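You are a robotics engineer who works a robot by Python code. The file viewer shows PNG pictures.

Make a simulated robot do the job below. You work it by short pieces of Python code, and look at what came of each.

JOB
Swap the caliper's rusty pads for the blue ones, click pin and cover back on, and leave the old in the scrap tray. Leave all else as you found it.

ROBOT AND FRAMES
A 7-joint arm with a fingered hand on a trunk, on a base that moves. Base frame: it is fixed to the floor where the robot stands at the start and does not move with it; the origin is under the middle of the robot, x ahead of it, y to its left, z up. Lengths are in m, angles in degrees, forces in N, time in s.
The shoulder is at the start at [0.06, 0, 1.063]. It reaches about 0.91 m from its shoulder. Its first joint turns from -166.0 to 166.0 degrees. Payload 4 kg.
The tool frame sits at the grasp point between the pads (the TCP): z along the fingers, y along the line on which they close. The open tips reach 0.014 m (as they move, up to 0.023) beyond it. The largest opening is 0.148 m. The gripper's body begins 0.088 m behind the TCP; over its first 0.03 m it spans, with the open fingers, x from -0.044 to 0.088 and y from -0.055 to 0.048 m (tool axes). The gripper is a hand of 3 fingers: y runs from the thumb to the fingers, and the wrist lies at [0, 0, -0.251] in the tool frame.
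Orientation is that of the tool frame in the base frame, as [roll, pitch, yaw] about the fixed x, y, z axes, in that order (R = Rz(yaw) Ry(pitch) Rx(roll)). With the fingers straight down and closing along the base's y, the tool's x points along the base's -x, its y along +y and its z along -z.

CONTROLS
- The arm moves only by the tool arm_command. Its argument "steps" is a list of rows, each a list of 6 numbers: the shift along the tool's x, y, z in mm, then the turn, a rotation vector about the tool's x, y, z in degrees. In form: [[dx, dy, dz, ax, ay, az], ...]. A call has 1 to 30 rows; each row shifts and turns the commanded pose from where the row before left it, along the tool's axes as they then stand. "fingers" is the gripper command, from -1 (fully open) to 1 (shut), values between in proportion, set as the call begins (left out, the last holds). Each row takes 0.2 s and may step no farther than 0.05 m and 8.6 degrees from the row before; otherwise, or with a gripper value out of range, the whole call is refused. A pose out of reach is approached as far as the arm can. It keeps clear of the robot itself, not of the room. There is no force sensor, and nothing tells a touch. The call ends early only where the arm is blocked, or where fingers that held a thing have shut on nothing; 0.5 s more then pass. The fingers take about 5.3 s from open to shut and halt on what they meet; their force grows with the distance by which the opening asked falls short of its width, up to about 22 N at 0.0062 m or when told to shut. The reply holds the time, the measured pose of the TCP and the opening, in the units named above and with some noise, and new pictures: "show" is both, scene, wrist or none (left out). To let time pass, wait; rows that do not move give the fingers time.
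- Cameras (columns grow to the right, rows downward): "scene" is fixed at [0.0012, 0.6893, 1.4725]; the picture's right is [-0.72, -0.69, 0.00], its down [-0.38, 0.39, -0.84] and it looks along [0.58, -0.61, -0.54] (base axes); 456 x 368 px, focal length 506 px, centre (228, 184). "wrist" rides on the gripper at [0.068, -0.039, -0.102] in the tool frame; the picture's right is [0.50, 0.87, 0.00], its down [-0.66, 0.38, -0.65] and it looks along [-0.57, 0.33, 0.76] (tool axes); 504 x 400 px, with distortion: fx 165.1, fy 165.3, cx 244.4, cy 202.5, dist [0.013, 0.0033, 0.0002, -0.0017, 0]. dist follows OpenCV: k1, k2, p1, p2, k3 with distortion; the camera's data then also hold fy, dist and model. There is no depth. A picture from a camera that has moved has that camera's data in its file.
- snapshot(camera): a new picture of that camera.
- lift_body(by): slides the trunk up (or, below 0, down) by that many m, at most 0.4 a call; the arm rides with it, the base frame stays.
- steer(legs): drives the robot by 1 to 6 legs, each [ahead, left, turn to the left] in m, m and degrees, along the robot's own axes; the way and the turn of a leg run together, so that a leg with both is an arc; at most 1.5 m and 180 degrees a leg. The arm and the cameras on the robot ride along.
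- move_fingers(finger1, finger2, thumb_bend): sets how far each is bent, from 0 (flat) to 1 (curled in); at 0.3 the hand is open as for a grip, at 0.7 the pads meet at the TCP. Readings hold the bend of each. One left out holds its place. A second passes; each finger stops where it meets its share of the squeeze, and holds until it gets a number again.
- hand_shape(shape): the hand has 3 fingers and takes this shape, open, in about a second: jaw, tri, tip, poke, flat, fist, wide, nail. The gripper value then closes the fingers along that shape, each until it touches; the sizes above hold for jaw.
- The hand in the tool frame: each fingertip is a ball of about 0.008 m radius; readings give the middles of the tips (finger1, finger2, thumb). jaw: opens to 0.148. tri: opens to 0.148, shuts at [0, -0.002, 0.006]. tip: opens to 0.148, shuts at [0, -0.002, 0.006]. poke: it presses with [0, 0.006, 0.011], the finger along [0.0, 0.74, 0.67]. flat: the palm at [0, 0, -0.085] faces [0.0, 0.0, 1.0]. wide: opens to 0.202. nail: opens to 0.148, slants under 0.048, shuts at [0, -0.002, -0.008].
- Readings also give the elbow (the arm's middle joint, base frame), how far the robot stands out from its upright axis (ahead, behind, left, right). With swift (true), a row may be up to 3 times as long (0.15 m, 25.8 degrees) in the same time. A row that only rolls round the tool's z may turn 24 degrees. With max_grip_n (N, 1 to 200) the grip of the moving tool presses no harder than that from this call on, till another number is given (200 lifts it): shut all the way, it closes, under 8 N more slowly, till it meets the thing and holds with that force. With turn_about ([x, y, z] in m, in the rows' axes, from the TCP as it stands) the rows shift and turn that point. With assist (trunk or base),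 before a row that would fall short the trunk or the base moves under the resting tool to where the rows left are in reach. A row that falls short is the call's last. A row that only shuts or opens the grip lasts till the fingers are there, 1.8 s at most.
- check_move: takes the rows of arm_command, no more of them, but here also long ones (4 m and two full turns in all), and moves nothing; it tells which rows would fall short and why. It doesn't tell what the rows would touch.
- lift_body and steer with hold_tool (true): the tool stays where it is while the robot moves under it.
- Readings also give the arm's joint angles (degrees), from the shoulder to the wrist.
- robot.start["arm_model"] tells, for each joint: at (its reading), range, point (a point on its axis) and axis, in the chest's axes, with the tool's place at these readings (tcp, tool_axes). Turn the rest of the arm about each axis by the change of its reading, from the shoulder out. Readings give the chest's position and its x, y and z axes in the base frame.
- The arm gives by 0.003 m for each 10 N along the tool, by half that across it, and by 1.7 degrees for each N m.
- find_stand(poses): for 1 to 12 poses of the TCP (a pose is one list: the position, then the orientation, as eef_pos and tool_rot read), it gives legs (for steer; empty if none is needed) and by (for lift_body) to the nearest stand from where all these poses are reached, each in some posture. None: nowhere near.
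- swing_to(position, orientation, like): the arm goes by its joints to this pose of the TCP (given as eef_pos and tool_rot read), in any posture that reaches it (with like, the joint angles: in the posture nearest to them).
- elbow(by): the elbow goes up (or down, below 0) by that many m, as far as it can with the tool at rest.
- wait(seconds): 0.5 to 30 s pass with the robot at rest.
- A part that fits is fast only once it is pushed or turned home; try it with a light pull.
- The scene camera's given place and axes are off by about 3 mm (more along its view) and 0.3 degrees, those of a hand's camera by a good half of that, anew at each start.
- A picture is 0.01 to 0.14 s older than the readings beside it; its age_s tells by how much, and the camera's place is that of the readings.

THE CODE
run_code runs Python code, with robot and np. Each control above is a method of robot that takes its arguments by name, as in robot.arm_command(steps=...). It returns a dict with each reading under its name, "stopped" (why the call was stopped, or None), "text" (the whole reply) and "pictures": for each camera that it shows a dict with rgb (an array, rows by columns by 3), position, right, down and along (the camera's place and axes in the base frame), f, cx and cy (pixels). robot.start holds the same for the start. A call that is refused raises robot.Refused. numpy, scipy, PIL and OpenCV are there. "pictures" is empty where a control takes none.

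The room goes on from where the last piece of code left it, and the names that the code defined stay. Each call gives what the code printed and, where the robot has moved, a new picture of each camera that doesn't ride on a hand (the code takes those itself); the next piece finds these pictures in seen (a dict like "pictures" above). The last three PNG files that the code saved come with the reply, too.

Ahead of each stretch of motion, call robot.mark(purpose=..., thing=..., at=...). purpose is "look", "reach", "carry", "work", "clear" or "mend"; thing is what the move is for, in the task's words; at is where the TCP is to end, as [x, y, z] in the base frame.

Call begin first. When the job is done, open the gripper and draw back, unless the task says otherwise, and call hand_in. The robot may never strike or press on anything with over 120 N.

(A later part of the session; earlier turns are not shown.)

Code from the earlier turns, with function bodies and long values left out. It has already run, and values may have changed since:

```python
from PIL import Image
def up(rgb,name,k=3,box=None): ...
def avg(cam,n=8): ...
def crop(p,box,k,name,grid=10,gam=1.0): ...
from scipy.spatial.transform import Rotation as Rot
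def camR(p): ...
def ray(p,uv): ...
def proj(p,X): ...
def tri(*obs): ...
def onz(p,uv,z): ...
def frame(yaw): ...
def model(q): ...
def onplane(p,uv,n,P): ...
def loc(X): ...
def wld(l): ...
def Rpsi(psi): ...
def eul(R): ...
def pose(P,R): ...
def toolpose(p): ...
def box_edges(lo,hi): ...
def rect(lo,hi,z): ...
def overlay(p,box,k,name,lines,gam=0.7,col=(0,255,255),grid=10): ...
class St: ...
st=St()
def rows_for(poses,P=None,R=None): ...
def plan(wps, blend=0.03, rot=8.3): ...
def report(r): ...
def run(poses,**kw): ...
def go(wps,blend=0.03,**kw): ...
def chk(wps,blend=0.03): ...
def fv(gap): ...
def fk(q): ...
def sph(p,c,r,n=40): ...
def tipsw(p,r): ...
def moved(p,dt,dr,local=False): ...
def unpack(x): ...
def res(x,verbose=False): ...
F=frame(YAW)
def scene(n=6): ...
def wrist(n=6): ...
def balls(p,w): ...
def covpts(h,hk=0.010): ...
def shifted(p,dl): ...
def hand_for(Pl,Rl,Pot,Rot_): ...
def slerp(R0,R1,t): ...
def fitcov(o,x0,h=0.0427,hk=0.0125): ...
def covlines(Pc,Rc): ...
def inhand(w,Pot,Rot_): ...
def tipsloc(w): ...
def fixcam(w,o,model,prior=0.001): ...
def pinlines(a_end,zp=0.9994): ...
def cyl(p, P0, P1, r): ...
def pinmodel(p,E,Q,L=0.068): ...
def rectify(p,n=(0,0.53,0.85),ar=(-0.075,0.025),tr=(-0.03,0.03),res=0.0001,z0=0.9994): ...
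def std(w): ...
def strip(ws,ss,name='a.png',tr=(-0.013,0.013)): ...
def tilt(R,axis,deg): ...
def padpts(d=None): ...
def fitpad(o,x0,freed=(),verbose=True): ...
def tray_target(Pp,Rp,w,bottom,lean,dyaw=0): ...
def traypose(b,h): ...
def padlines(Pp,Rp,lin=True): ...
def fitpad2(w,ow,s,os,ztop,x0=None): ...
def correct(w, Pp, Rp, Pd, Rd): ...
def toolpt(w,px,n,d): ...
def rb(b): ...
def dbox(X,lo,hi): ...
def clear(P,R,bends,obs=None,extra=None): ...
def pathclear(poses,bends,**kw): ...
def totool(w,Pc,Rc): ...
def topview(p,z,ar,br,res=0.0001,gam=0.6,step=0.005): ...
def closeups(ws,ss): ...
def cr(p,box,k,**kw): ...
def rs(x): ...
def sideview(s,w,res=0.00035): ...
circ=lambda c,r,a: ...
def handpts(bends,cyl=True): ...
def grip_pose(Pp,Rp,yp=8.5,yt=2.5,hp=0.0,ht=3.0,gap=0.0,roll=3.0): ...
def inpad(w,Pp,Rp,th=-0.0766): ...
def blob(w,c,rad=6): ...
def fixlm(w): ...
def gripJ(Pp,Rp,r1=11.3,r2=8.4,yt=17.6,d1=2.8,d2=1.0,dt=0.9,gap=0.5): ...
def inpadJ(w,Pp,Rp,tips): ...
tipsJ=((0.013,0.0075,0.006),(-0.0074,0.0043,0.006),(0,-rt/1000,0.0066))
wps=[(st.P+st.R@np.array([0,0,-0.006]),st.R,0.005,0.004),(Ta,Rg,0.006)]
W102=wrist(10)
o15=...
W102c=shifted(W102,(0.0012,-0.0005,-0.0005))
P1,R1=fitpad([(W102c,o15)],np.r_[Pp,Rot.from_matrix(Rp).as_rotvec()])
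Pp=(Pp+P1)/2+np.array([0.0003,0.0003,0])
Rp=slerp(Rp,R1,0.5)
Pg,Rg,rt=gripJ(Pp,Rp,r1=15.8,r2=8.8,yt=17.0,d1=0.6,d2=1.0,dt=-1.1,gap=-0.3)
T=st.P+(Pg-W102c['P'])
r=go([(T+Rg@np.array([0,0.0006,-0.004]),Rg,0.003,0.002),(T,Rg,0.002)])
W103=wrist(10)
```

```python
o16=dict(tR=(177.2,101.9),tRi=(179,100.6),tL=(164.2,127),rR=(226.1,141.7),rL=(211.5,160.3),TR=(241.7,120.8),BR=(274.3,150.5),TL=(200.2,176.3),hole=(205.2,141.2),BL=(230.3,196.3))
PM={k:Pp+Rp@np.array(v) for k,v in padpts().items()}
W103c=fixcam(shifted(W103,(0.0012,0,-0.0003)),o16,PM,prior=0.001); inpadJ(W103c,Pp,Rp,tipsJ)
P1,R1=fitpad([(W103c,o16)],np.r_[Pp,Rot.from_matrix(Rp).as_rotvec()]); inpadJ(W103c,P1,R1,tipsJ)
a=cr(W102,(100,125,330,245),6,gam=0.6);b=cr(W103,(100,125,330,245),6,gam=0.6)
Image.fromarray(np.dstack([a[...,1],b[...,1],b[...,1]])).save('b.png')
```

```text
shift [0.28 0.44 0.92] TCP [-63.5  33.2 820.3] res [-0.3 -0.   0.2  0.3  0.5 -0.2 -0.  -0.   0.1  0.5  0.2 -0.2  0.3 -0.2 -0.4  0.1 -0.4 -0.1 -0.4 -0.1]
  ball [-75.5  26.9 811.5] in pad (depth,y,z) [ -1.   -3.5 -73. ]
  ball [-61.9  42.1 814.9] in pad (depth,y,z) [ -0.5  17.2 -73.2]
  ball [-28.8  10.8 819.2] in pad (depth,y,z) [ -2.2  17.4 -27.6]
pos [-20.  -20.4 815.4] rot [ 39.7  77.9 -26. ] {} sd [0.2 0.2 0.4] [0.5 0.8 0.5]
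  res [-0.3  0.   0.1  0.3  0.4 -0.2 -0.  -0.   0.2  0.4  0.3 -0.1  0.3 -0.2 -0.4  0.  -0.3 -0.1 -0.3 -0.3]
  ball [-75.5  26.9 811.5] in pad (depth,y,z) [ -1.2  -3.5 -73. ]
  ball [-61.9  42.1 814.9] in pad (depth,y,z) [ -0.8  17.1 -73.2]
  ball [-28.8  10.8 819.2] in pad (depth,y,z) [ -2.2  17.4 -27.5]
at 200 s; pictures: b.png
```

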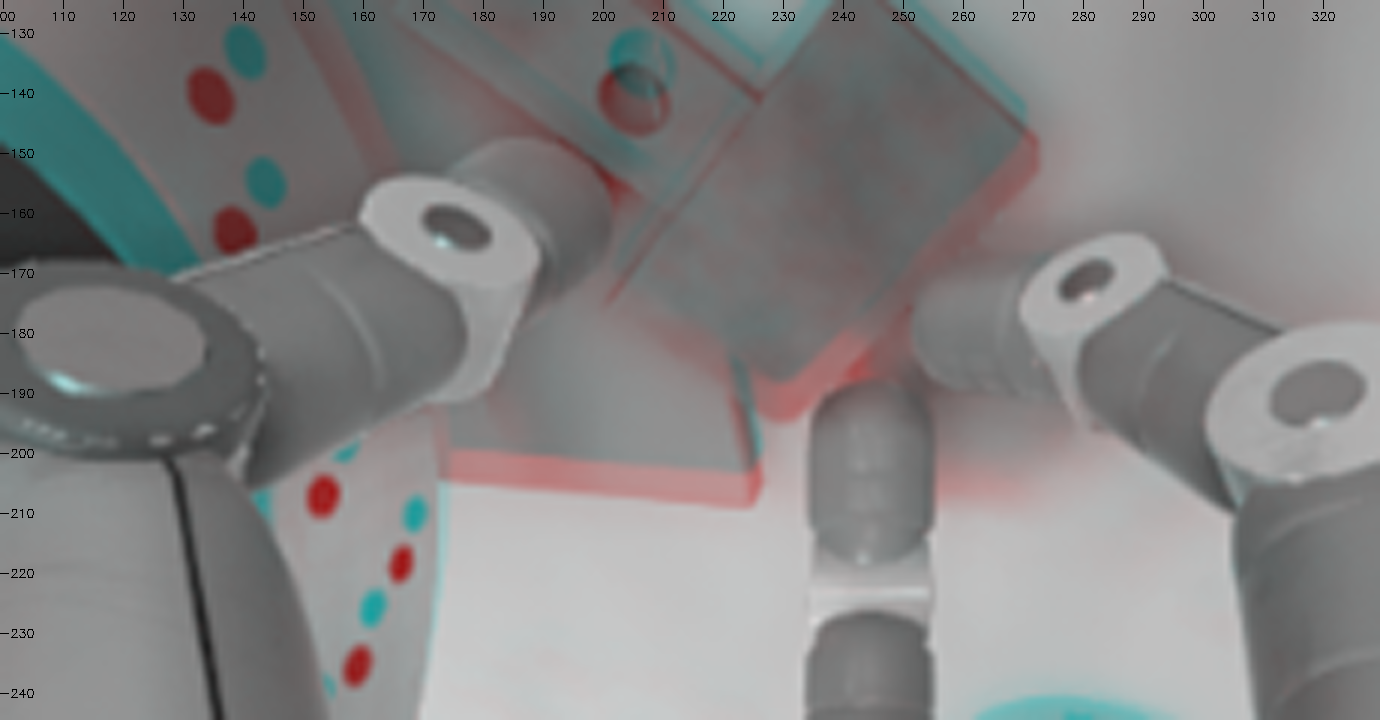

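```python
r=go([(st.P+Rg@np.array([0,0,0.0019]),Rg,0.001)])
W104=wrist(6)
r=robot.move_fingers(thumb_bend=0.562); st.last=r; report(r)
W105=wrist(10)
a=cr(W104,(100,95,330,245),6,gam=0.6);b=cr(W105,(100,95,330,245),6,gam=0.6)
Image.fromarray(np.dstack([a[...,1],b[...,1],b[...,1]])).save('a.png')
Image.fromarray(cr(W105,(155,90,290,210),10,gam=0.55,grid=5)).save('b.png')
```

```text
t 200.6 stop None loc [-64.0217  32.2142 818.    ] err mm [-1.8121 -0.2243  0.8296] rot err [-0.28  0.01  0.18]
  gap 0.0387 bend [0.66, 0.69, 0.5] tips [[12.9, 7.3, 5.9], [-7.6, 4.8, 6.0], [-0.6, -45.1, 5.9]] q [-19.4, 27.7, 4.7, 128.4, -9.1, 12.7, -123.4] trunk [-0.498, 0.092]
cam-derived TCP loc [-64.5978  34.1478 817.1143] cmd [-62.2097  32.4384 817.1704] rot err [-0.29  0.08  0.17]
t 201.9 stop None loc [-64.4447  34.0986 817.7   ] err mm [-2.235   1.6602  0.5296] rot err [-0.39 -0.16  0.05]
  gap 0.0315 bend [0.65, 0.68, 0.56] tips [[15.6, 8.3, 5.8], [-8.5, 6.6, 6.7], [0.1, -34.8, 5.8]] q [-19.7, 27.6, 4.4, 128.5, -9.2, 12.6, -123.2] trunk [-0.498, 0.092]
cam-derived TCP loc [-63.8682  32.9502 818.9822] cmd [-62.2097  32.4384 817.1704] rot err [-0.37 -0.13  0.22]
at 202 s; pictures: scene, a.png, b.png
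```

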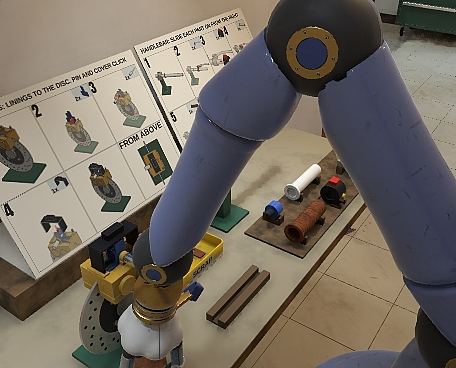

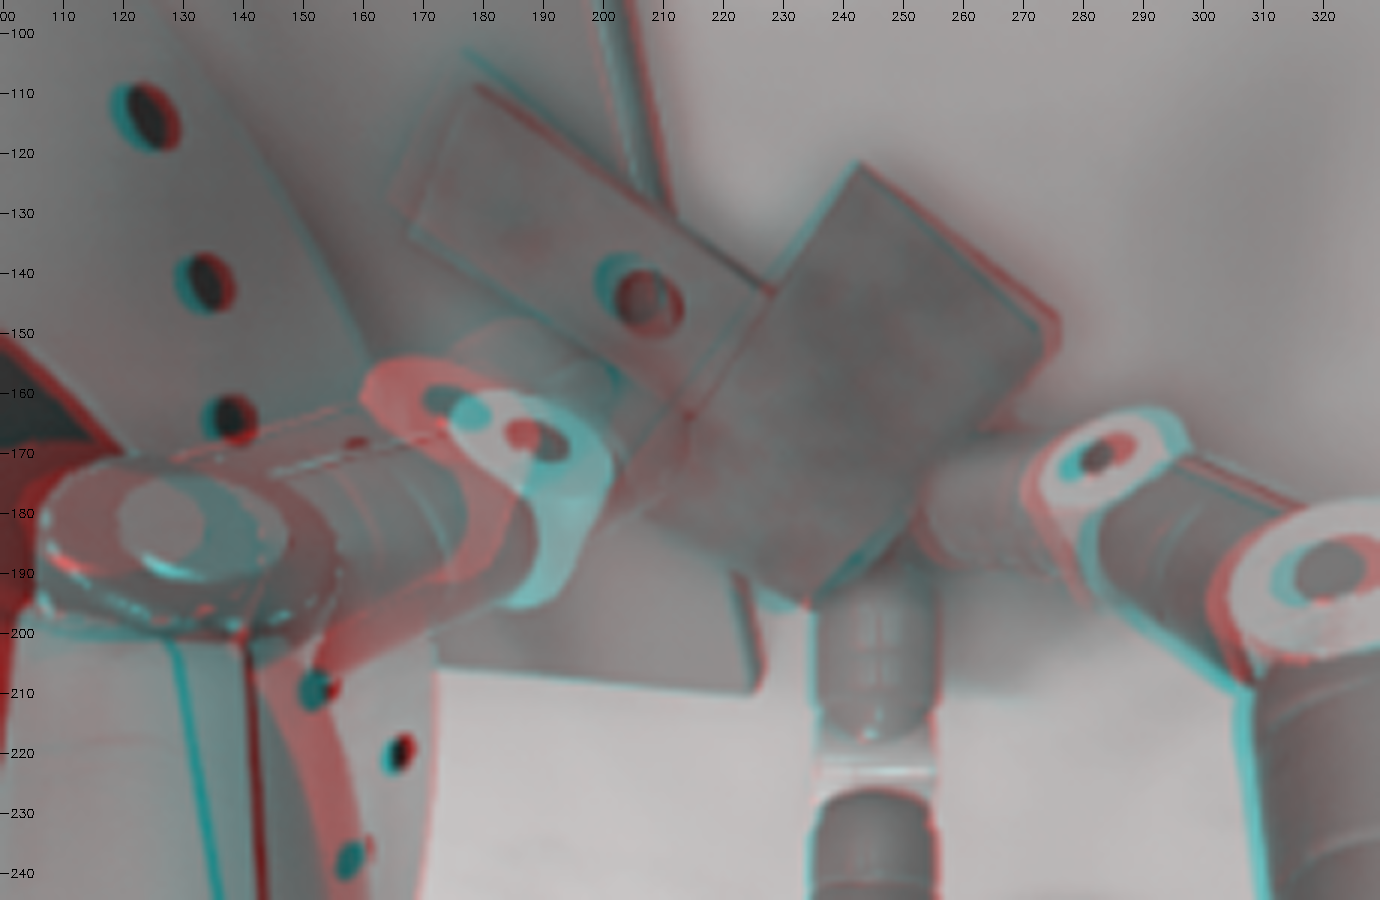

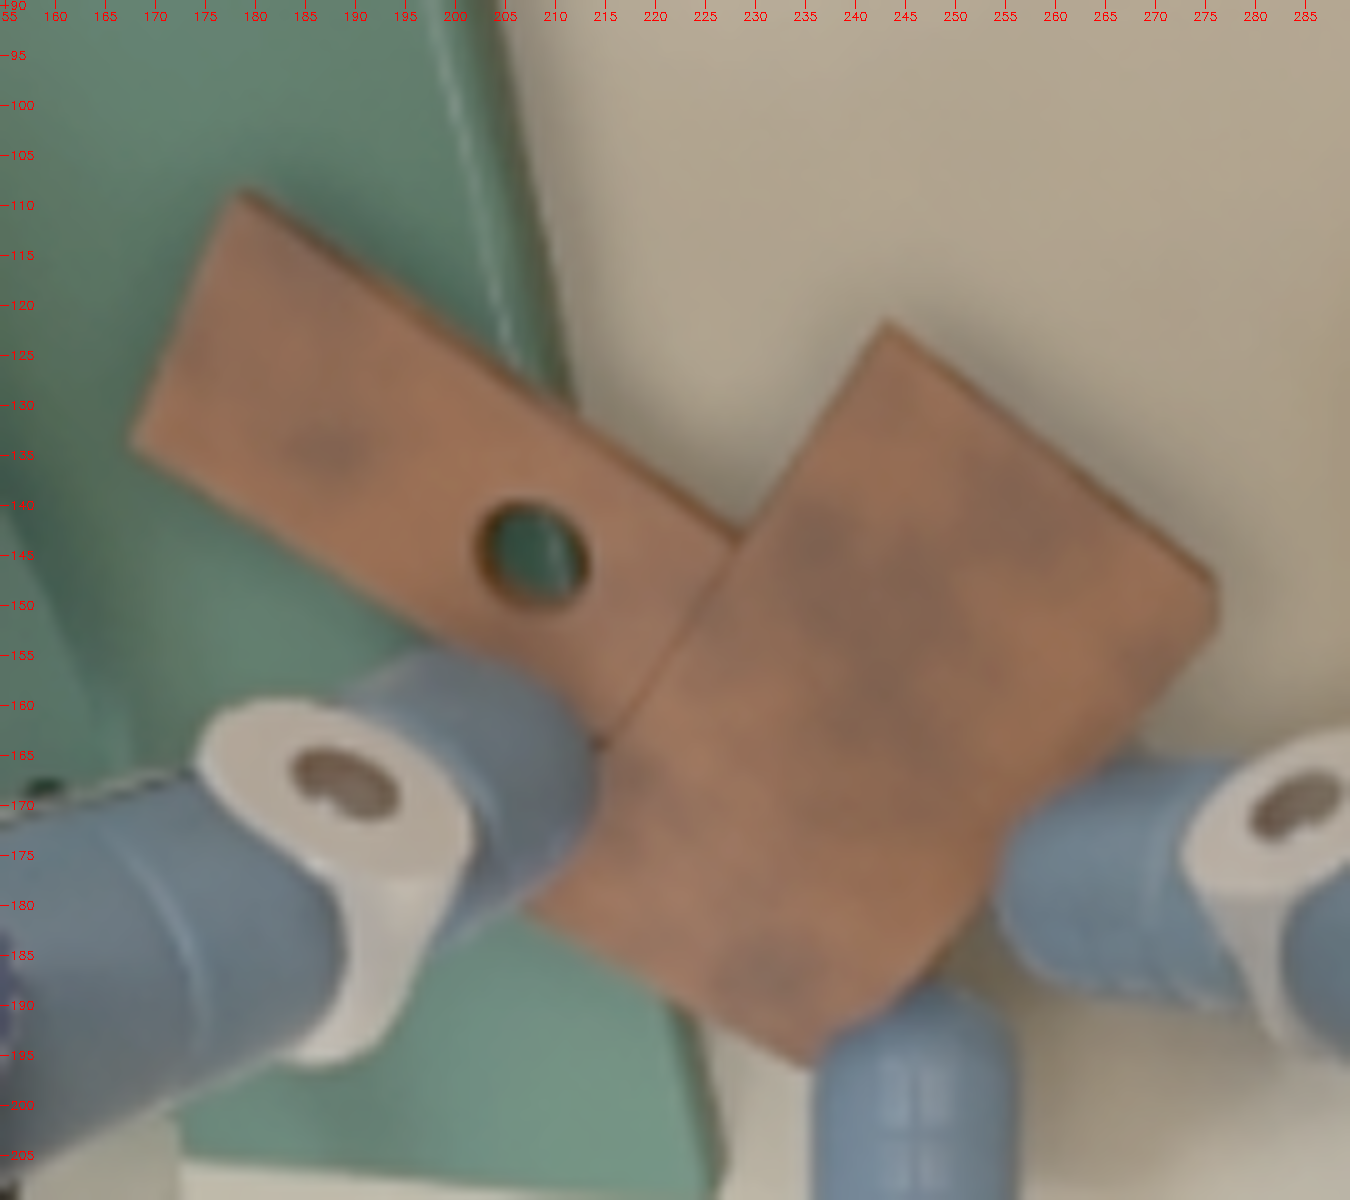

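```python
o17=dict(tR=(177.5,109),tRi=(179.6,107.5),tL=(166.8,133.9),rR=(228.4,144.2),rL=(215.2,163.7),TR=(242.6,122),BR=(278,149.8),hole=(207.7,145.3))
W105c=shifted(W105,(0.0008,0.0005,0))
P1,R1=fitpad([(W105c,o17)],np.r_[Pp,Rot.from_matrix(Rp).as_rotvec()])
tipsK=((0.015,0.009,0.006),(-0.008,0.0058,0.0065),(0,-0.0352,0.0062)); inpadJ(W105c,P1,R1,tipsK)
robot.mark(purpose='carry',thing='rusty pad',at=list(wld([0.06,-0.16,0.825])))
r=go([(st.P+F@np.array([-0.002,0,0.008]),Rg,0.002)])
W106=wrist(10)
a=cr(W105,(100,95,330,245),6,gam=0.6);b=cr(W106,(100,95,330,245),6,gam=0.6)
Image.fromarray(np.dstack([a[...,1],b[...,1],b[...,1]])).save('a.png')
Image.fromarray(cr(W106,(155,90,290,210),10,gam=0.55,grid=5)).save('b.png')
```

```text
pos [-20.1 -16.6 816.1] rot [ 35.4  78.2 -24.2] {} sd [0.2 0.2 0.4] [0.8 0.9 1. ]
  res [-0.2 -0.2 -0.1 -0.1  0.5  0.1 -0.1  0.1  0.1  0.3  0.3  0.3 -0.1 -0.2 -0.4 -0.1]
  ball [-77.4  26.3 809.7] in pad (depth,y,z) [ -0.2  -3.1 -71.8]
  ball [-62.3  43.6 813. ] in pad (depth,y,z) [  0.2  20.1 -70.8]
  ball [-33.   14.2 817.6] in pad (depth,y,z) [ -1.4  16.1 -29.3]
t 203.6 stop None loc [-65.9452  32.2016 824.8   ] err mm [-1.7356 -0.2368 -0.3704] rot err [-0.23  0.09  0.2 ]
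  gap 0.0189 bend [0.66, 0.7, 0.58] tips [[15.4, 4.0, 6.0], [-5.0, 6.4, 5.8], [0.6, -25.4, 3.5]] q [-18.9, 26.3, 5.2, 128.9, -9.0, 13.7, -123.5] trunk [-0.498, 0.092]
cam-derived TCP loc [-67.8904  31.0341 825.1417] cmd [-64.2097  32.4384 825.1704] rot err [-0.28  0.06  0.19]
at 204 s; pictures: scene, a.png, b.png
```

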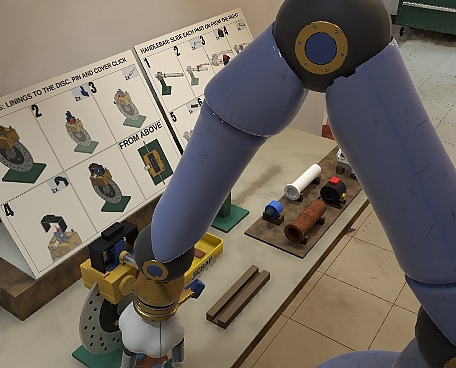

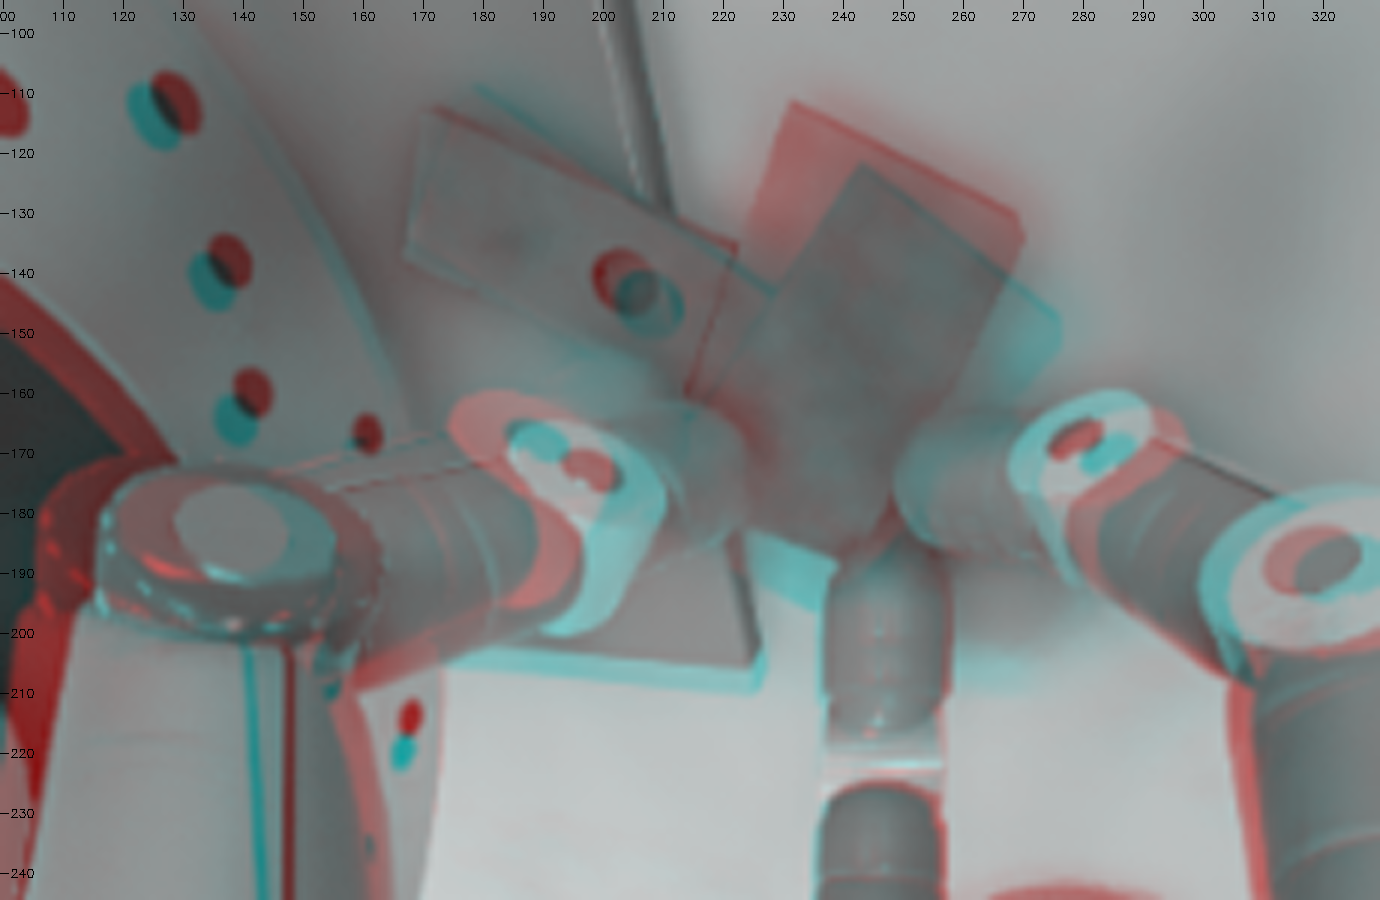

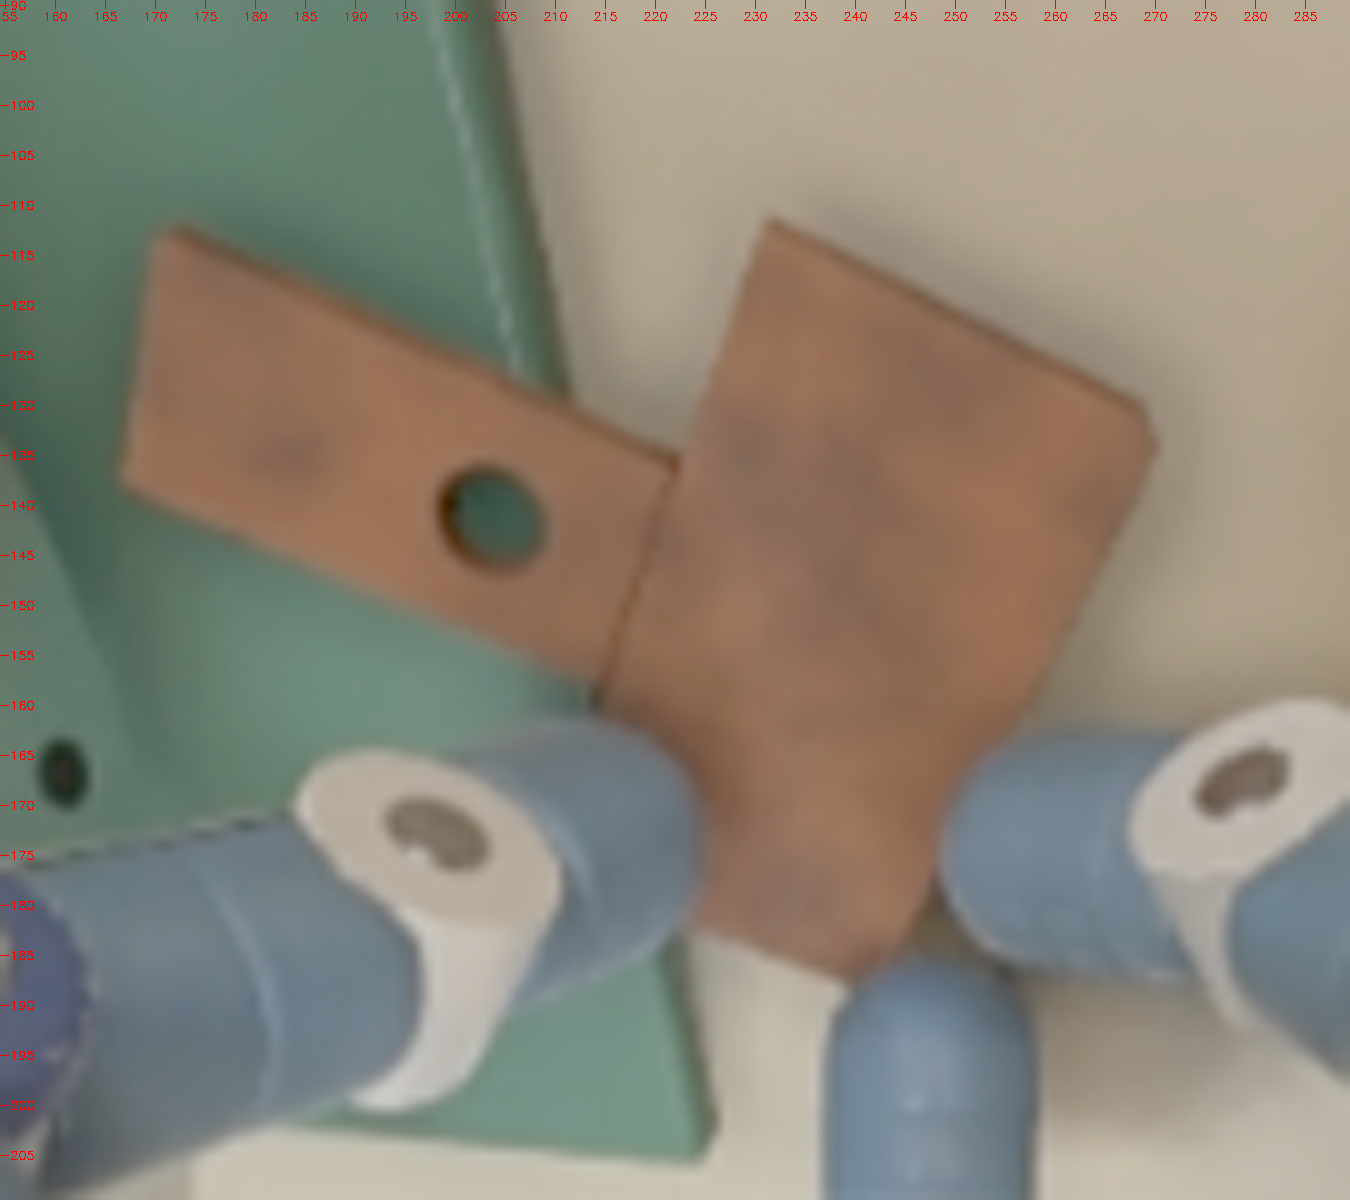

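```python
W107=wrist(10); S107=scene(8)
o18=dict(tR=(169.8,112.9),tRi=(172,111.3),tL=(165.9,138),rR=(222.3,136.2),rL=(214.6,158.3),TR=(231,111.8),BR=(271.5,132),hole=(203.6,141.4),BL=(241.3,189))
W107c=shifted(W107,(0.0018,0.0005,0))
Pp,Rp=fitpad([(W107c,o18)],np.r_[P1,Rot.from_matrix(R1).as_rotvec()])
inpadJ(W107c,Pp,Rp,st.last['fingertips']); print({k:((Pp+Rp@np.array(v))*1000).round(1).tolist() for k,v in padpts().items() if k[-1]!='i'}); print(Rp)
print([(loc(onz(W107c,(225,206.5),z))*1000).round(1) for z in (0.806,0.808)])
overlay(W107c,(140,85,300,215),8,'a.png',padlines(Pp,Rp)+balls(W107c,W107c),gam=0.55,grid=5)
overlay(S107,(90,300,190,368),10,'b.png',padlines(Pp,Rp),gam=0.55,grid=5)
```

```text
cam-derived TCP loc [-67.8904  31.0341 825.1417] cmd [-64.2097  32.4384 825.1704] rot err [-0.28  0.06  0.19]
pos [-15.1 -14.  816.3] rot [ 25.8  80.5 -16.1] {} sd [0.2 0.2 0.4] [0.6 0.8 0.6]
  res [-0.1 -0.4  0.  -0.2  0.4  0.4  0.   0.4  0.   0.3  0.1 -0.2 -0.  -0.1 -0.3  0.2 -0.2 -0.2]
  ball [-76.5  21.3 816.4] in pad (depth,y,z) [ -6.9   3.7 -70.4]
  ball [-67.5  39.5 819.4] in pad (depth,y,z) [ -7.1  24.2 -70.6]
  ball [-44.9  17.1 824.9] in pad (depth,y,z) [-10.7  15.3 -39.7]
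{'BL': [-60.7, 39.0, 813.2], 'BR': [-84.0, -6.9, 806.1], 'TL': [-34.9, 25.5, 816.2], 'TR': [-58.2, -20.5, 809.1], 'rL': [-42.5, 10.4, 813.9], 'rR': [-50.6, -5.5, 811.4], 'tL': [-11.1, -6.1, 817.5], 'tR': [-19.2, -22.0, 815.1], 'hole': [-36.7, -2.7, 813.8]}
[[ 0.1532  0.4483  0.8807]
 [ 0.0744  0.8834 -0.4627]
 [-0.9854  0.1364  0.102 ]]
[array([-39.3,  71. , 806. ]), array([-40.2,  68.9, 808. ])]
at 204 s; pictures: a.png, b.png
```

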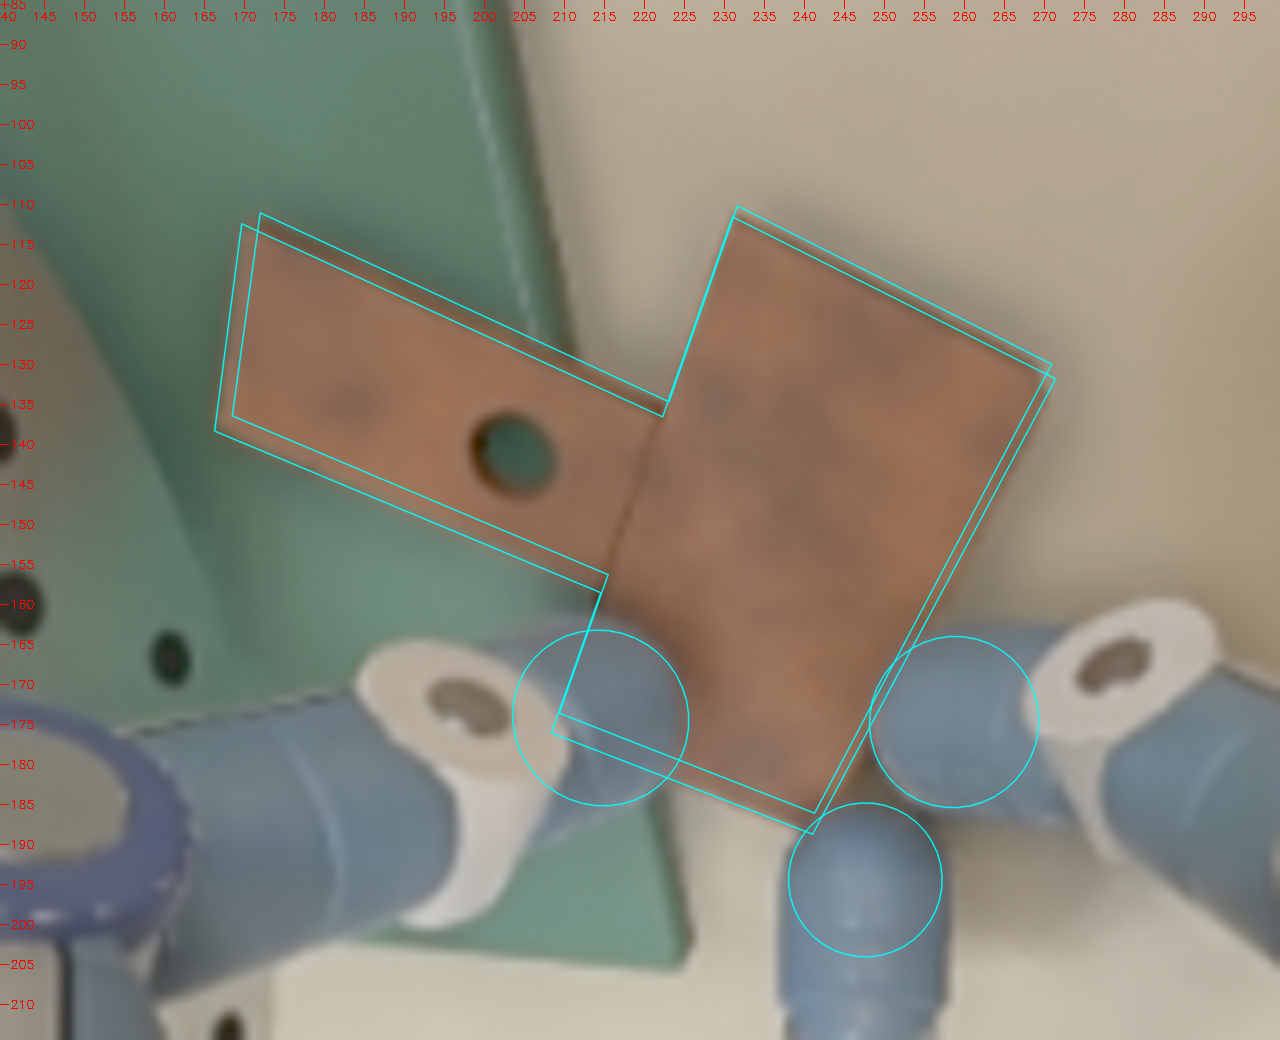

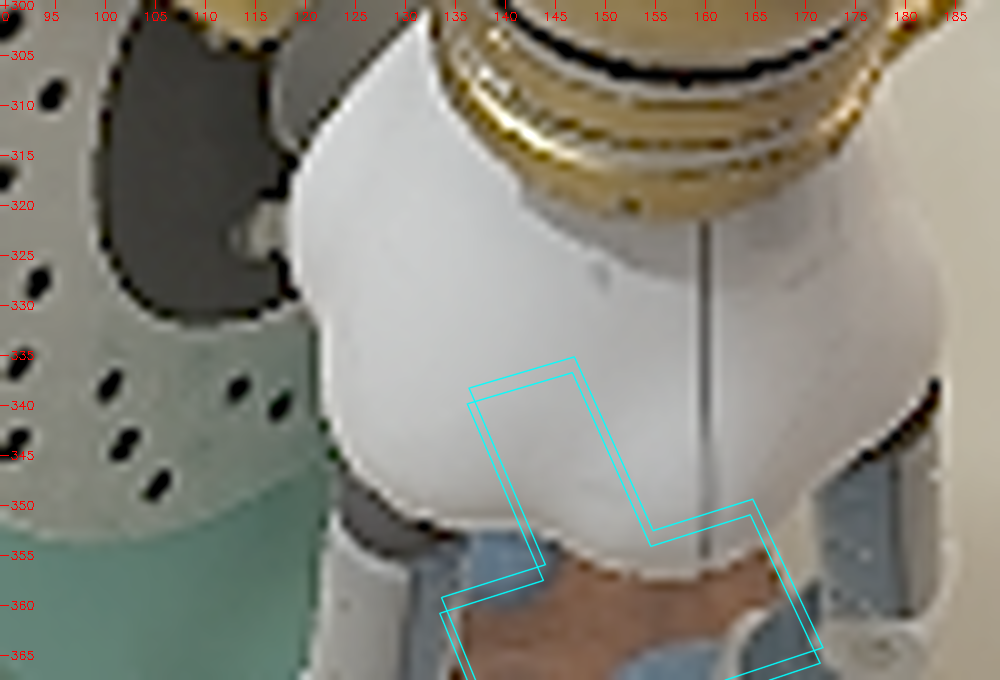

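```python
def pose_from_thumb(Xl,R,rt=0.0445): return wld(Xl)-R@np.array([0,-rt,0.006])
Xt=Pp+Rp@np.array([0,0.0175,-0.0262]); Xt[2]=0.8178; print(Xt*1000)
az=np.degrees(np.arctan2((F.T@Rg)[1,1],(F.T@Rg)[0,1])); print(az)
Rlev=Rpsi(8.6+az)
d=np.array([np.cos(np.radians(196)),np.sin(np.radians(196)),0])
off=F@np.array([0.0018,0.0008,0.0])
Rmid=slerp(Rg,Rlev,0.25); Rlow=slerp(Rg,Rlev,0.9)
wps=[(pose_from_thumb(Xt+[0,0,0.007],Rg)+off,Rg,0.004,0.003),(pose_from_thumb(Xt,Rg)+off,Rg,0.003,0.001),(pose_from_thumb(Xt+d*0.016,Rmid)+off,Rmid,0.005,0.003),
     (pose_from_thumb(Xt+d*0.030+[0,0,-0.007],Rlow)+off,Rlow,0.005,0.004),(pose_from_thumb(Xt+d*0.053+[0,0,-0.007],Rlev)+off,Rlev,0.006)]
ps=plan(wps); pathclear([(P-off,R) for P,R in ps],(0.662,0.68,0.505)); chk(wps)
inpadJ(dict(P=wps[1][0]-off,R=Rg),Pp,Rp,((0.013,0.0075,0.006),(-0.010,0.006,0.006),(0,-0.0445,0.006)))
```

```text
[-30.3462  13.5631 817.8   ]
145.64135781150304
[-67.  33. 825.] [('hub', 5), ('table', 6), ('body', 8)]
[-68.  37. 825.] [('table', 5), ('hub', 6), ('green', 8)]
[-68.  38. 822.] [('table', 3), ('green', 5), ('hub', 6)]
[-68.  38. 819.] [('table', 0), ('green', 3), ('hub', 6)]
[-71.  37. 818.] [('table', -1), ('green', 1), ('hub', 9)]
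[-76.  36. 819.] [('table', 0), ('green', 1), ('hub', 13)]
[-80.  35. 819.] [('table', 1), ('green', 2), ('hub', 16)]
[-85.  33. 819.] [('table', 1), ('green', 3), ('body', 19)]
[-89.  32. 818.] [('table', 1), ('green', 7), ('body', 18)]
[-94.  31. 817.] [('table', 0), ('green', 12), ('body', 18)]
[-99.  30. 816.] [('table', 0), ('green', 17), ('body', 20)]
[-104.   28.  816.] [('table', 1), ('green', 23), ('body', 25)]
[-110.   26.  817.] [('table', 1), ('green', 28), ('body', 30)]
[-115.   25.  817.] [('table', 1), ('green', 33), ('body', 35)]
[-118.   24.  817.] [('table', 1), ('green', 36), ('body', 37)]
every row is in reach
fingertips at the last pose, as now bent (base frame): [[0.368, 0.388, 0.81], [0.375, 0.406, 0.81], [0.402, 0.388, 0.812]]
  ball [-80.   31.9 809.1] in pad (depth,y,z) [  0.5  10.5 -79.1]
  ball [-66.3  50.1 812.9] in pad (depth,y,z) [  0.3  33.2 -75.1]
  ball [-30.3  13.6 817.8] in pad (depth,y,z) [ -1.8  17.7 -26. ]
at 204 s; pictures: scene
```

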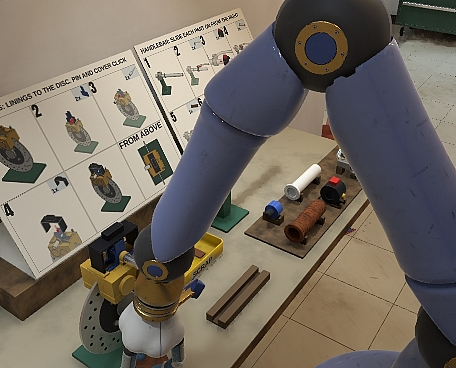

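```python
R1_=slerp(Rg,Rlev,0.15)
wps=[(pose_from_thumb(Xt+[0,0,0.007],Rg)+off,Rg,0.004,0.003),(pose_from_thumb(Xt,R1_)+off,R1_,0.003,0.001),(pose_from_thumb(Xt+d*0.016,Rmid)+off,Rmid,0.005,0.003),
     (pose_from_thumb(Xt+d*0.030+[0,0,-0.0065],Rlow)+off,Rlow,0.005,0.004),(pose_from_thumb(Xt+d*0.053+[0,0,-0.0068],Rlev)+off,Rlev,0.006)]
robot.mark(purpose='mend',thing='fallen rusty pad',at=list(wps[-1][0]))
r=robot.move_fingers(finger1=0.662,finger2=0.695,thumb_bend=0.505); st.last=r; report(r)
if r['fingertips'][2][1]<-0.042:
    r=go(wps)
W108=wrist(10); S108=scene(8)
Image.fromarray(cr(W108,(0,0,504,400),2,gam=0.6,grid=50)).save('a.png')
Image.fromarray(cr(W108,(155,90,290,210),10,gam=0.55,grid=5)).save('b.png')
```

```text
t 204.6 stop None loc [-65.8613  32.0878 824.6   ] err mm [-1.6516 -0.3506 -0.5704] rot err [-0.23  0.09  0.2 ]
  gap 0.039 bend [0.66, 0.69, 0.5] tips [[13.4, 9.4, 5.9], [-7.2, 4.6, 5.9], [-0.4, -44.3, 5.9]] q [-18.9, 26.3, 5.2, 128.9, -9.0, 13.6, -123.5] trunk [-0.498, 0.092]
t 207.9 stop None loc [-118.2618   26.6625  816.4   ] err mm [-2.033   1.7937 -0.6   ] rot err [0.14 0.03 0.06]
  gap 0.0403 bend [0.66, 0.69, 0.48] tips [[13.4, 9.4, 5.9], [-7.2, 4.6, 5.9], [-0.1, -45.9, 5.3]] q [-18.3, 26.8, 7.3, 129.3, -7.8, 24.3, -122.8] trunk [-0.498, 0.092]
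cam-derived TCP loc [-118.777    25.9955  817.4487] cmd [-116.2287   24.8688  817.    ] rot err [ 0.07 -0.    0.09]
at 208 s; pictures: scene, a.png, b.png
```

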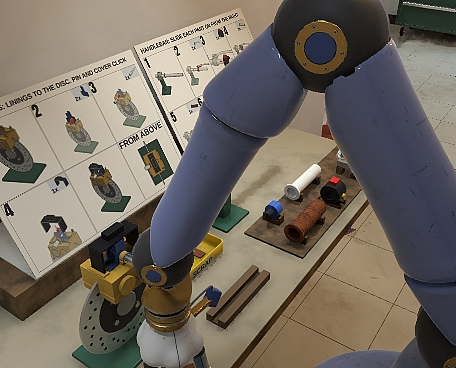

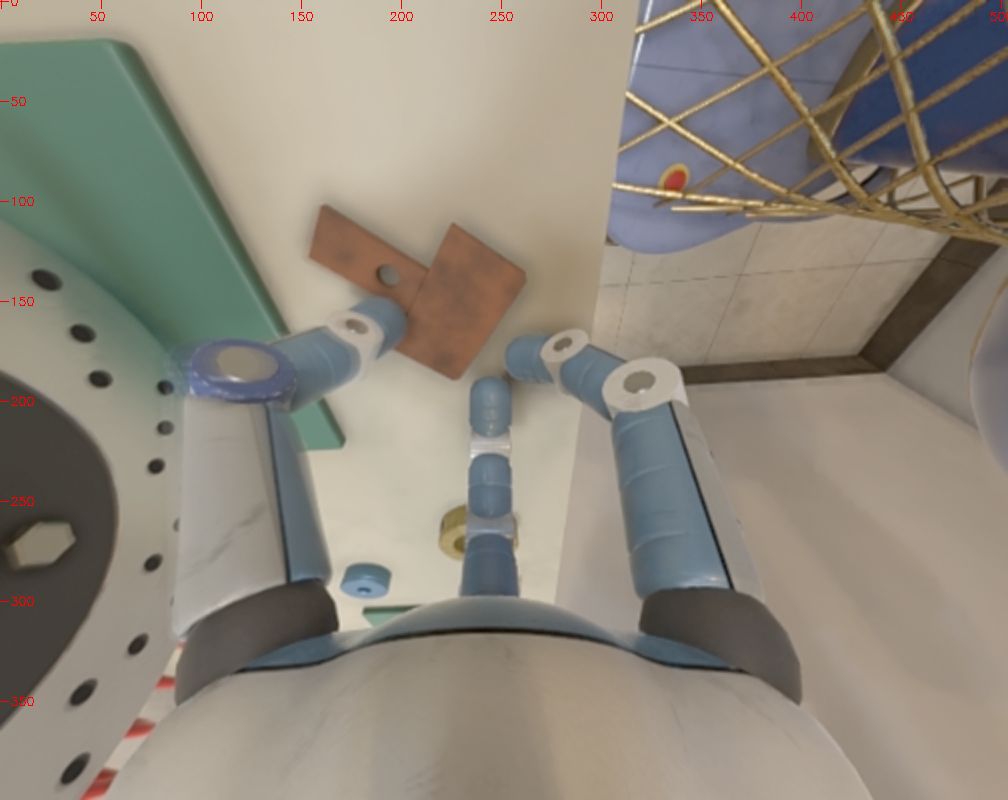

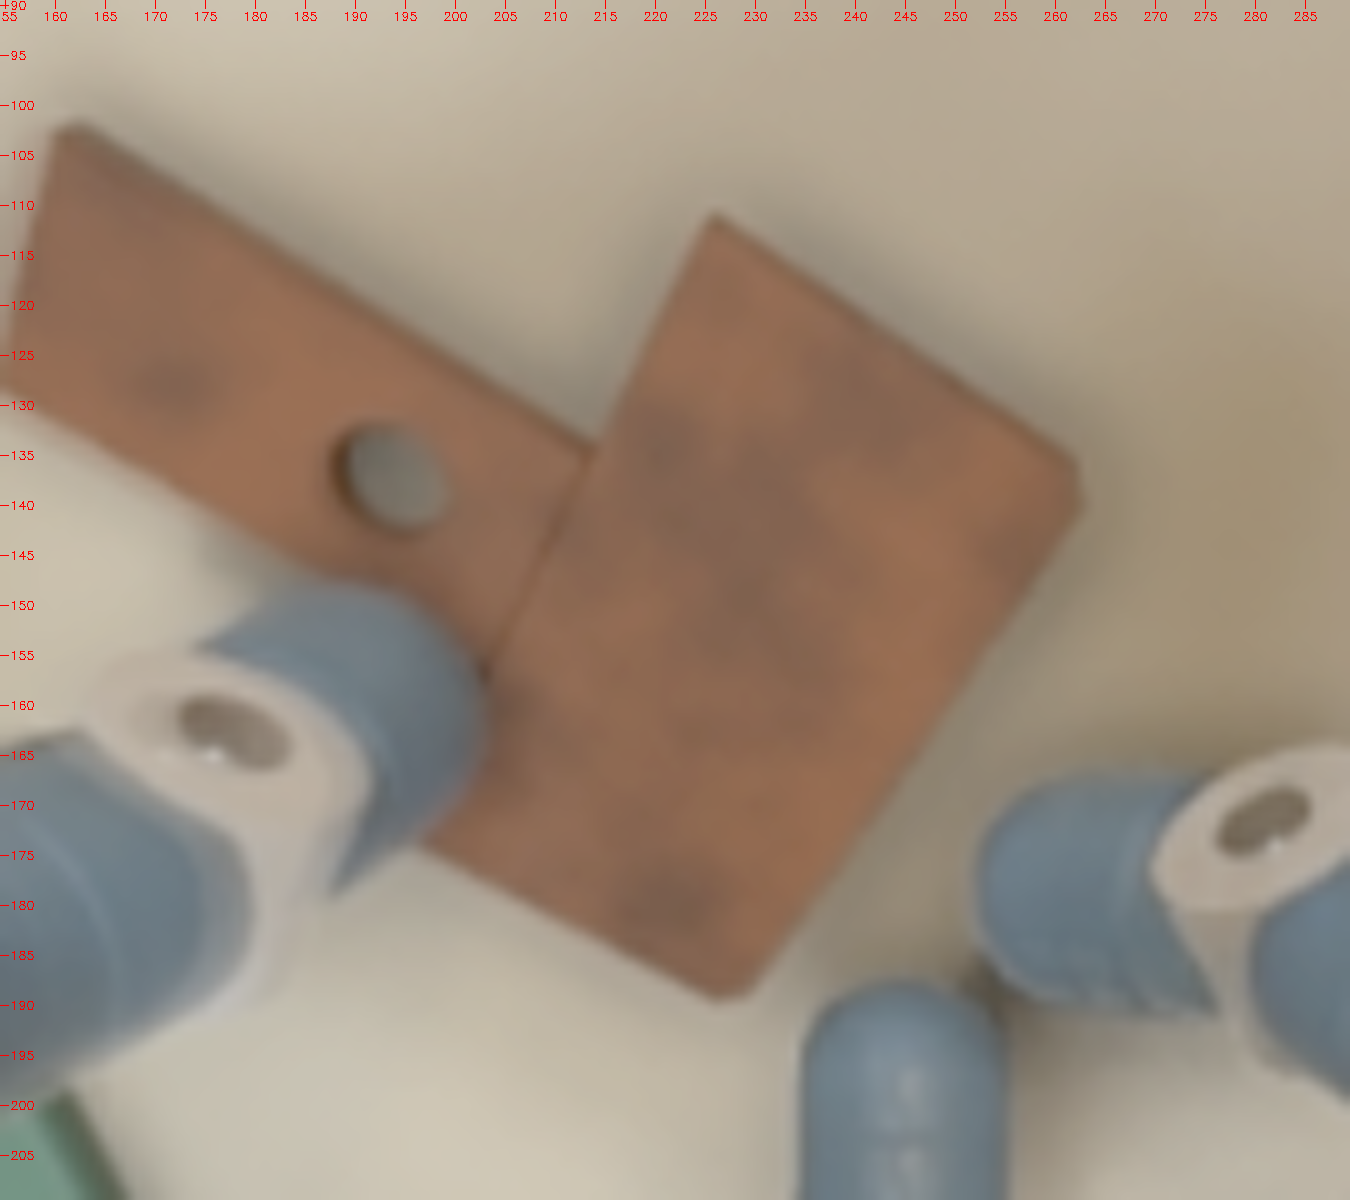

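```python
W109=wrist(10)
o19=dict(tR=(159.8,102.6),tRi=(162.4,101.2),tL=(153.6,128),rR=(213.8,135.2),rL=(203.3,156.3),TR=(225.5,111),BR=(264.2,137.7),hole=(193.4,137.7),BL=(227.7,191))
W109c=shifted(W109,(0.001,0,0))
Pp,Rp=fitpad([(W109c,o19)],np.r_[-0.066,-0.028,0.808,Rot.from_matrix(Rp).as_rotvec()])
inpadJ(W109c,Pp,Rp,st.last['fingertips']); print({k:((Pp+Rp@np.array(v))*1000).round(1).tolist() for k,v in padpts().items() if k[-1]!='i'}); print(Rp)
print('table edge',[(loc(onz(W109c,uv,0.8))*1000).round(1) for uv in ((318,10),(302,120),(280,290))])
print('green',[(loc(onz(W109c,uv,0.8))*1000).round(1) for uv in ((67,25),(172.5,219))])
overlay(W109c,(140,85,300,215),8,'a.png',padlines(Pp,Rp)+balls(W109c,W109c),gam=0.55,grid=5)
for P,R,r in st.log:
    if 60<r['t']<134 and r['shape']=='fingers': print(r['t'],r['finger_gap'],r['bend'],(np.array(r['fingertips'])*1000).round(1).tolist())
```

```text
cam-derived TCP loc [-117.9967   25.6869  817.3   ] cmd [-116.2287   24.8688  817.    ] rot err [ 0.07 -0.    0.09]
pos [-65.4 -28.2 804.1] rot [ 29.1  90.2 -27.4] {} sd [0.1 0.1 0.4] [0.6 0.8 0.5]
  res [ 0.1 -0.6  0.3 -0.2 -0.1  0.7 -0.1  0.1  0.1  0.4 -0.2  0.1 -0.  -0.1 -0.2 -0.1  0.  -0.3]
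  ball [-132.3   19.9  811.4] in pad (depth,y,z) [ -2.2  -0.1 -82.7]
  ball [-116.7   34.2  811.4] in pad (depth,y,z) [ -2.5  20.6 -78.4]
  ball [-79.   -0.1 812. ] in pad (depth,y,z) [ -6.2  14.8 -27.9]
{'BL': [-102.8, 30.9, 808.1], 'BR': [-133.2, -11.3, 808.1], 'TL': [-79.1, 13.8, 806.3], 'TR': [-109.5, -28.4, 806.3], 'rL': [-89.1, -0.0, 806.3], 'rR': [-99.6, -14.6, 806.3], 'tL': [-60.1, -20.9, 804.1], 'tR': [-70.7, -35.5, 804.1], 'hole': [-85.2, -13.9, 805.6]}
[[-0.0497  0.5848  0.8096]
 [ 0.036   0.8112 -0.5837]
 [-0.9981  0.0002 -0.0613]]
table edge [array([-158.9,  -65.5,  800. ]), array([-159.1,  -18.1,  800. ]), array([-163.7,  262.1,  800. ])]
green [array([-37.9, -68.4, 800. ]), array([-38.5,  69.6, 800. ])]
60.3 0.017 [0.66, 0.66, 0.62] [[12.6, 7.4, 7.0], [-11.9, 8.4, 7.2], [-0.3, -23.1, 5.7]]
63.2 0.0267 [0.6, 0.61, 0.62] [[21.6, 12.8, 7.0], [-20.9, 12.2, 6.6], [-0.3, -23.1, 5.7]]
63.6 0.0267 [0.6, 0.61, 0.62] [[21.6, 12.8, 7.0], [-20.9, 12.2, 6.6], [-0.3, -23.1, 5.7]]
66.3 0.0046 [0.66, 0.66, 0.71] [[12.3, 9.4, 5.6], [-12.2, 8.0, 6.9], [0.4, -7.6, 5.4]]
68.0 0.0008 [0.67, 0.66, 0.72] [[11.2, 6.4, 7.1], [-13.2, 4.3, 7.9], [-0.1, -4.1, 4.3]]
72.5 0.0 [0.68, 0.68, 0.71] [[8.7, 6.3, 5.3], [-9.7, 4.8, 6.3], [-0.4, -5.8, 4.7]]
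76.9 0.016 [0.69, 0.69, 0.61] [[8.1, 5.5, 6.2], [-8.5, 5.8, 6.3], [-0.7, -25.5, 6.3]]
78.4 0.016 [0.69, 0.69, 0.61] [[8.1, 5.5, 6.2], [-8.5, 5.8, 6.3], [-0.7, -25.5, 6.3]]
81.5 0.0028 [0.68, 0.69, 0.69] [[9.2, 5.6, 5.7], [-8.7, 5.7, 6.5], [0.5, -9.1, 5.5]]
85.3 0.0024 [0.69, 0.69, 0.69] [[9.2, 5.6, 5.7], [-8.7, 5.7, 6.5], [0.5, -9.1, 5.5]]
92.6 0.0171 [0.7, 0.7, 0.6] [[7.8, 4.4, 6.0], [-8.1, 0.5, 5.6], [0.4, -26.4, 6.5]]
95.1 0.0134 [0.7, 0.69, 0.62] [[7.8, 4.4, 6.0], [-8.0, 5.6, 6.7], [0.8, -24.2, 5.9]]
97.4 0.0029 [0.68, 0.68, 0.7] [[8.8, 6.7, 7.3], [-9.0, 6.2, 6.3], [-0.5, -9.0, 6.9]]
102.8 0.0029 [0.68, 0.68, 0.7] [[9.1, 5.5, 6.8], [-9.0, 6.2, 6.3], [-0.5, -9.0, 6.9]]
104.3 0.0029 [0.68, 0.68, 0.7] [[9.1, 5.5, 6.8], [-9.0, 6.2, 6.3], [-0.5, -9.0, 6.9]]
105.9 0.0029 [0.68, 0.68, 0.7] [[9.1, 5.5, 6.8], [-9.0, 6.2, 6.3], [-0.5, -9.0, 6.9]]
106.9 0.0029 [0.68, 0.68, 0.7] [[9.1, 5.5, 6.8], [-9.0, 6.2, 6.3], [-0.5, -9.0, 6.9]]
111.8 0.0215 [0.64, 0.64, 0.62] [[16.6, 10.5, 7.0], [-17.3, 9.6, 5.8], [0.5, -22.9, 6.6]]
114.6 0.0139 [0.69, 0.69, 0.62] [[8.5, 5.3, 5.7], [-9.2, 5.8, 6.1], [0.5, -22.9, 6.6]]
120.4 0.0029 [0.68, 0.69, 0.7] [[9.2, 6.4, 7.1], [-8.5, 5.6, 5.4], [-0.4, -10.4, 7.7]]
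121.7 0.0029 [0.68, 0.69, 0.7] [[9.2, 6.4, 7.1], [-8.5, 5.6, 5.4], [-0.4, -10.4, 7.7]]
123.3 0.0029 [0.68, 0.69, 0.7] [[9.2, 6.4, 7.1], [-8.5, 5.6, 5.4], [-0.4, -10.4, 7.7]]
123.9 0.0029 [0.68, 0.69, 0.7] [[9.2, 6.4, 7.1], [-8.5, 5.6, 5.4], [-0.4, -10.4, 7.7]]
130.7 0.0114 [0.66, 0.66, 0.66] [[12.3, 7.6, 6.9], [-12.6, 8.6, 7.3], [0.2, -15.0, 6.0]]
132.2 0.0094 [0.67, 0.67, 0.66] [[11.9, 6.0, 6.2], [-12.2, 6.5, 5.9], [0.2, -15.0, 6.0]]
133.8 0.0136 [0.66, 0.66, 0.66] [[12.1, 7.7, 7.8], [-11.3, 8.0, 6.4], [0.3, -16.9, 7.5]]
at 208 s; pictures: a.png
```

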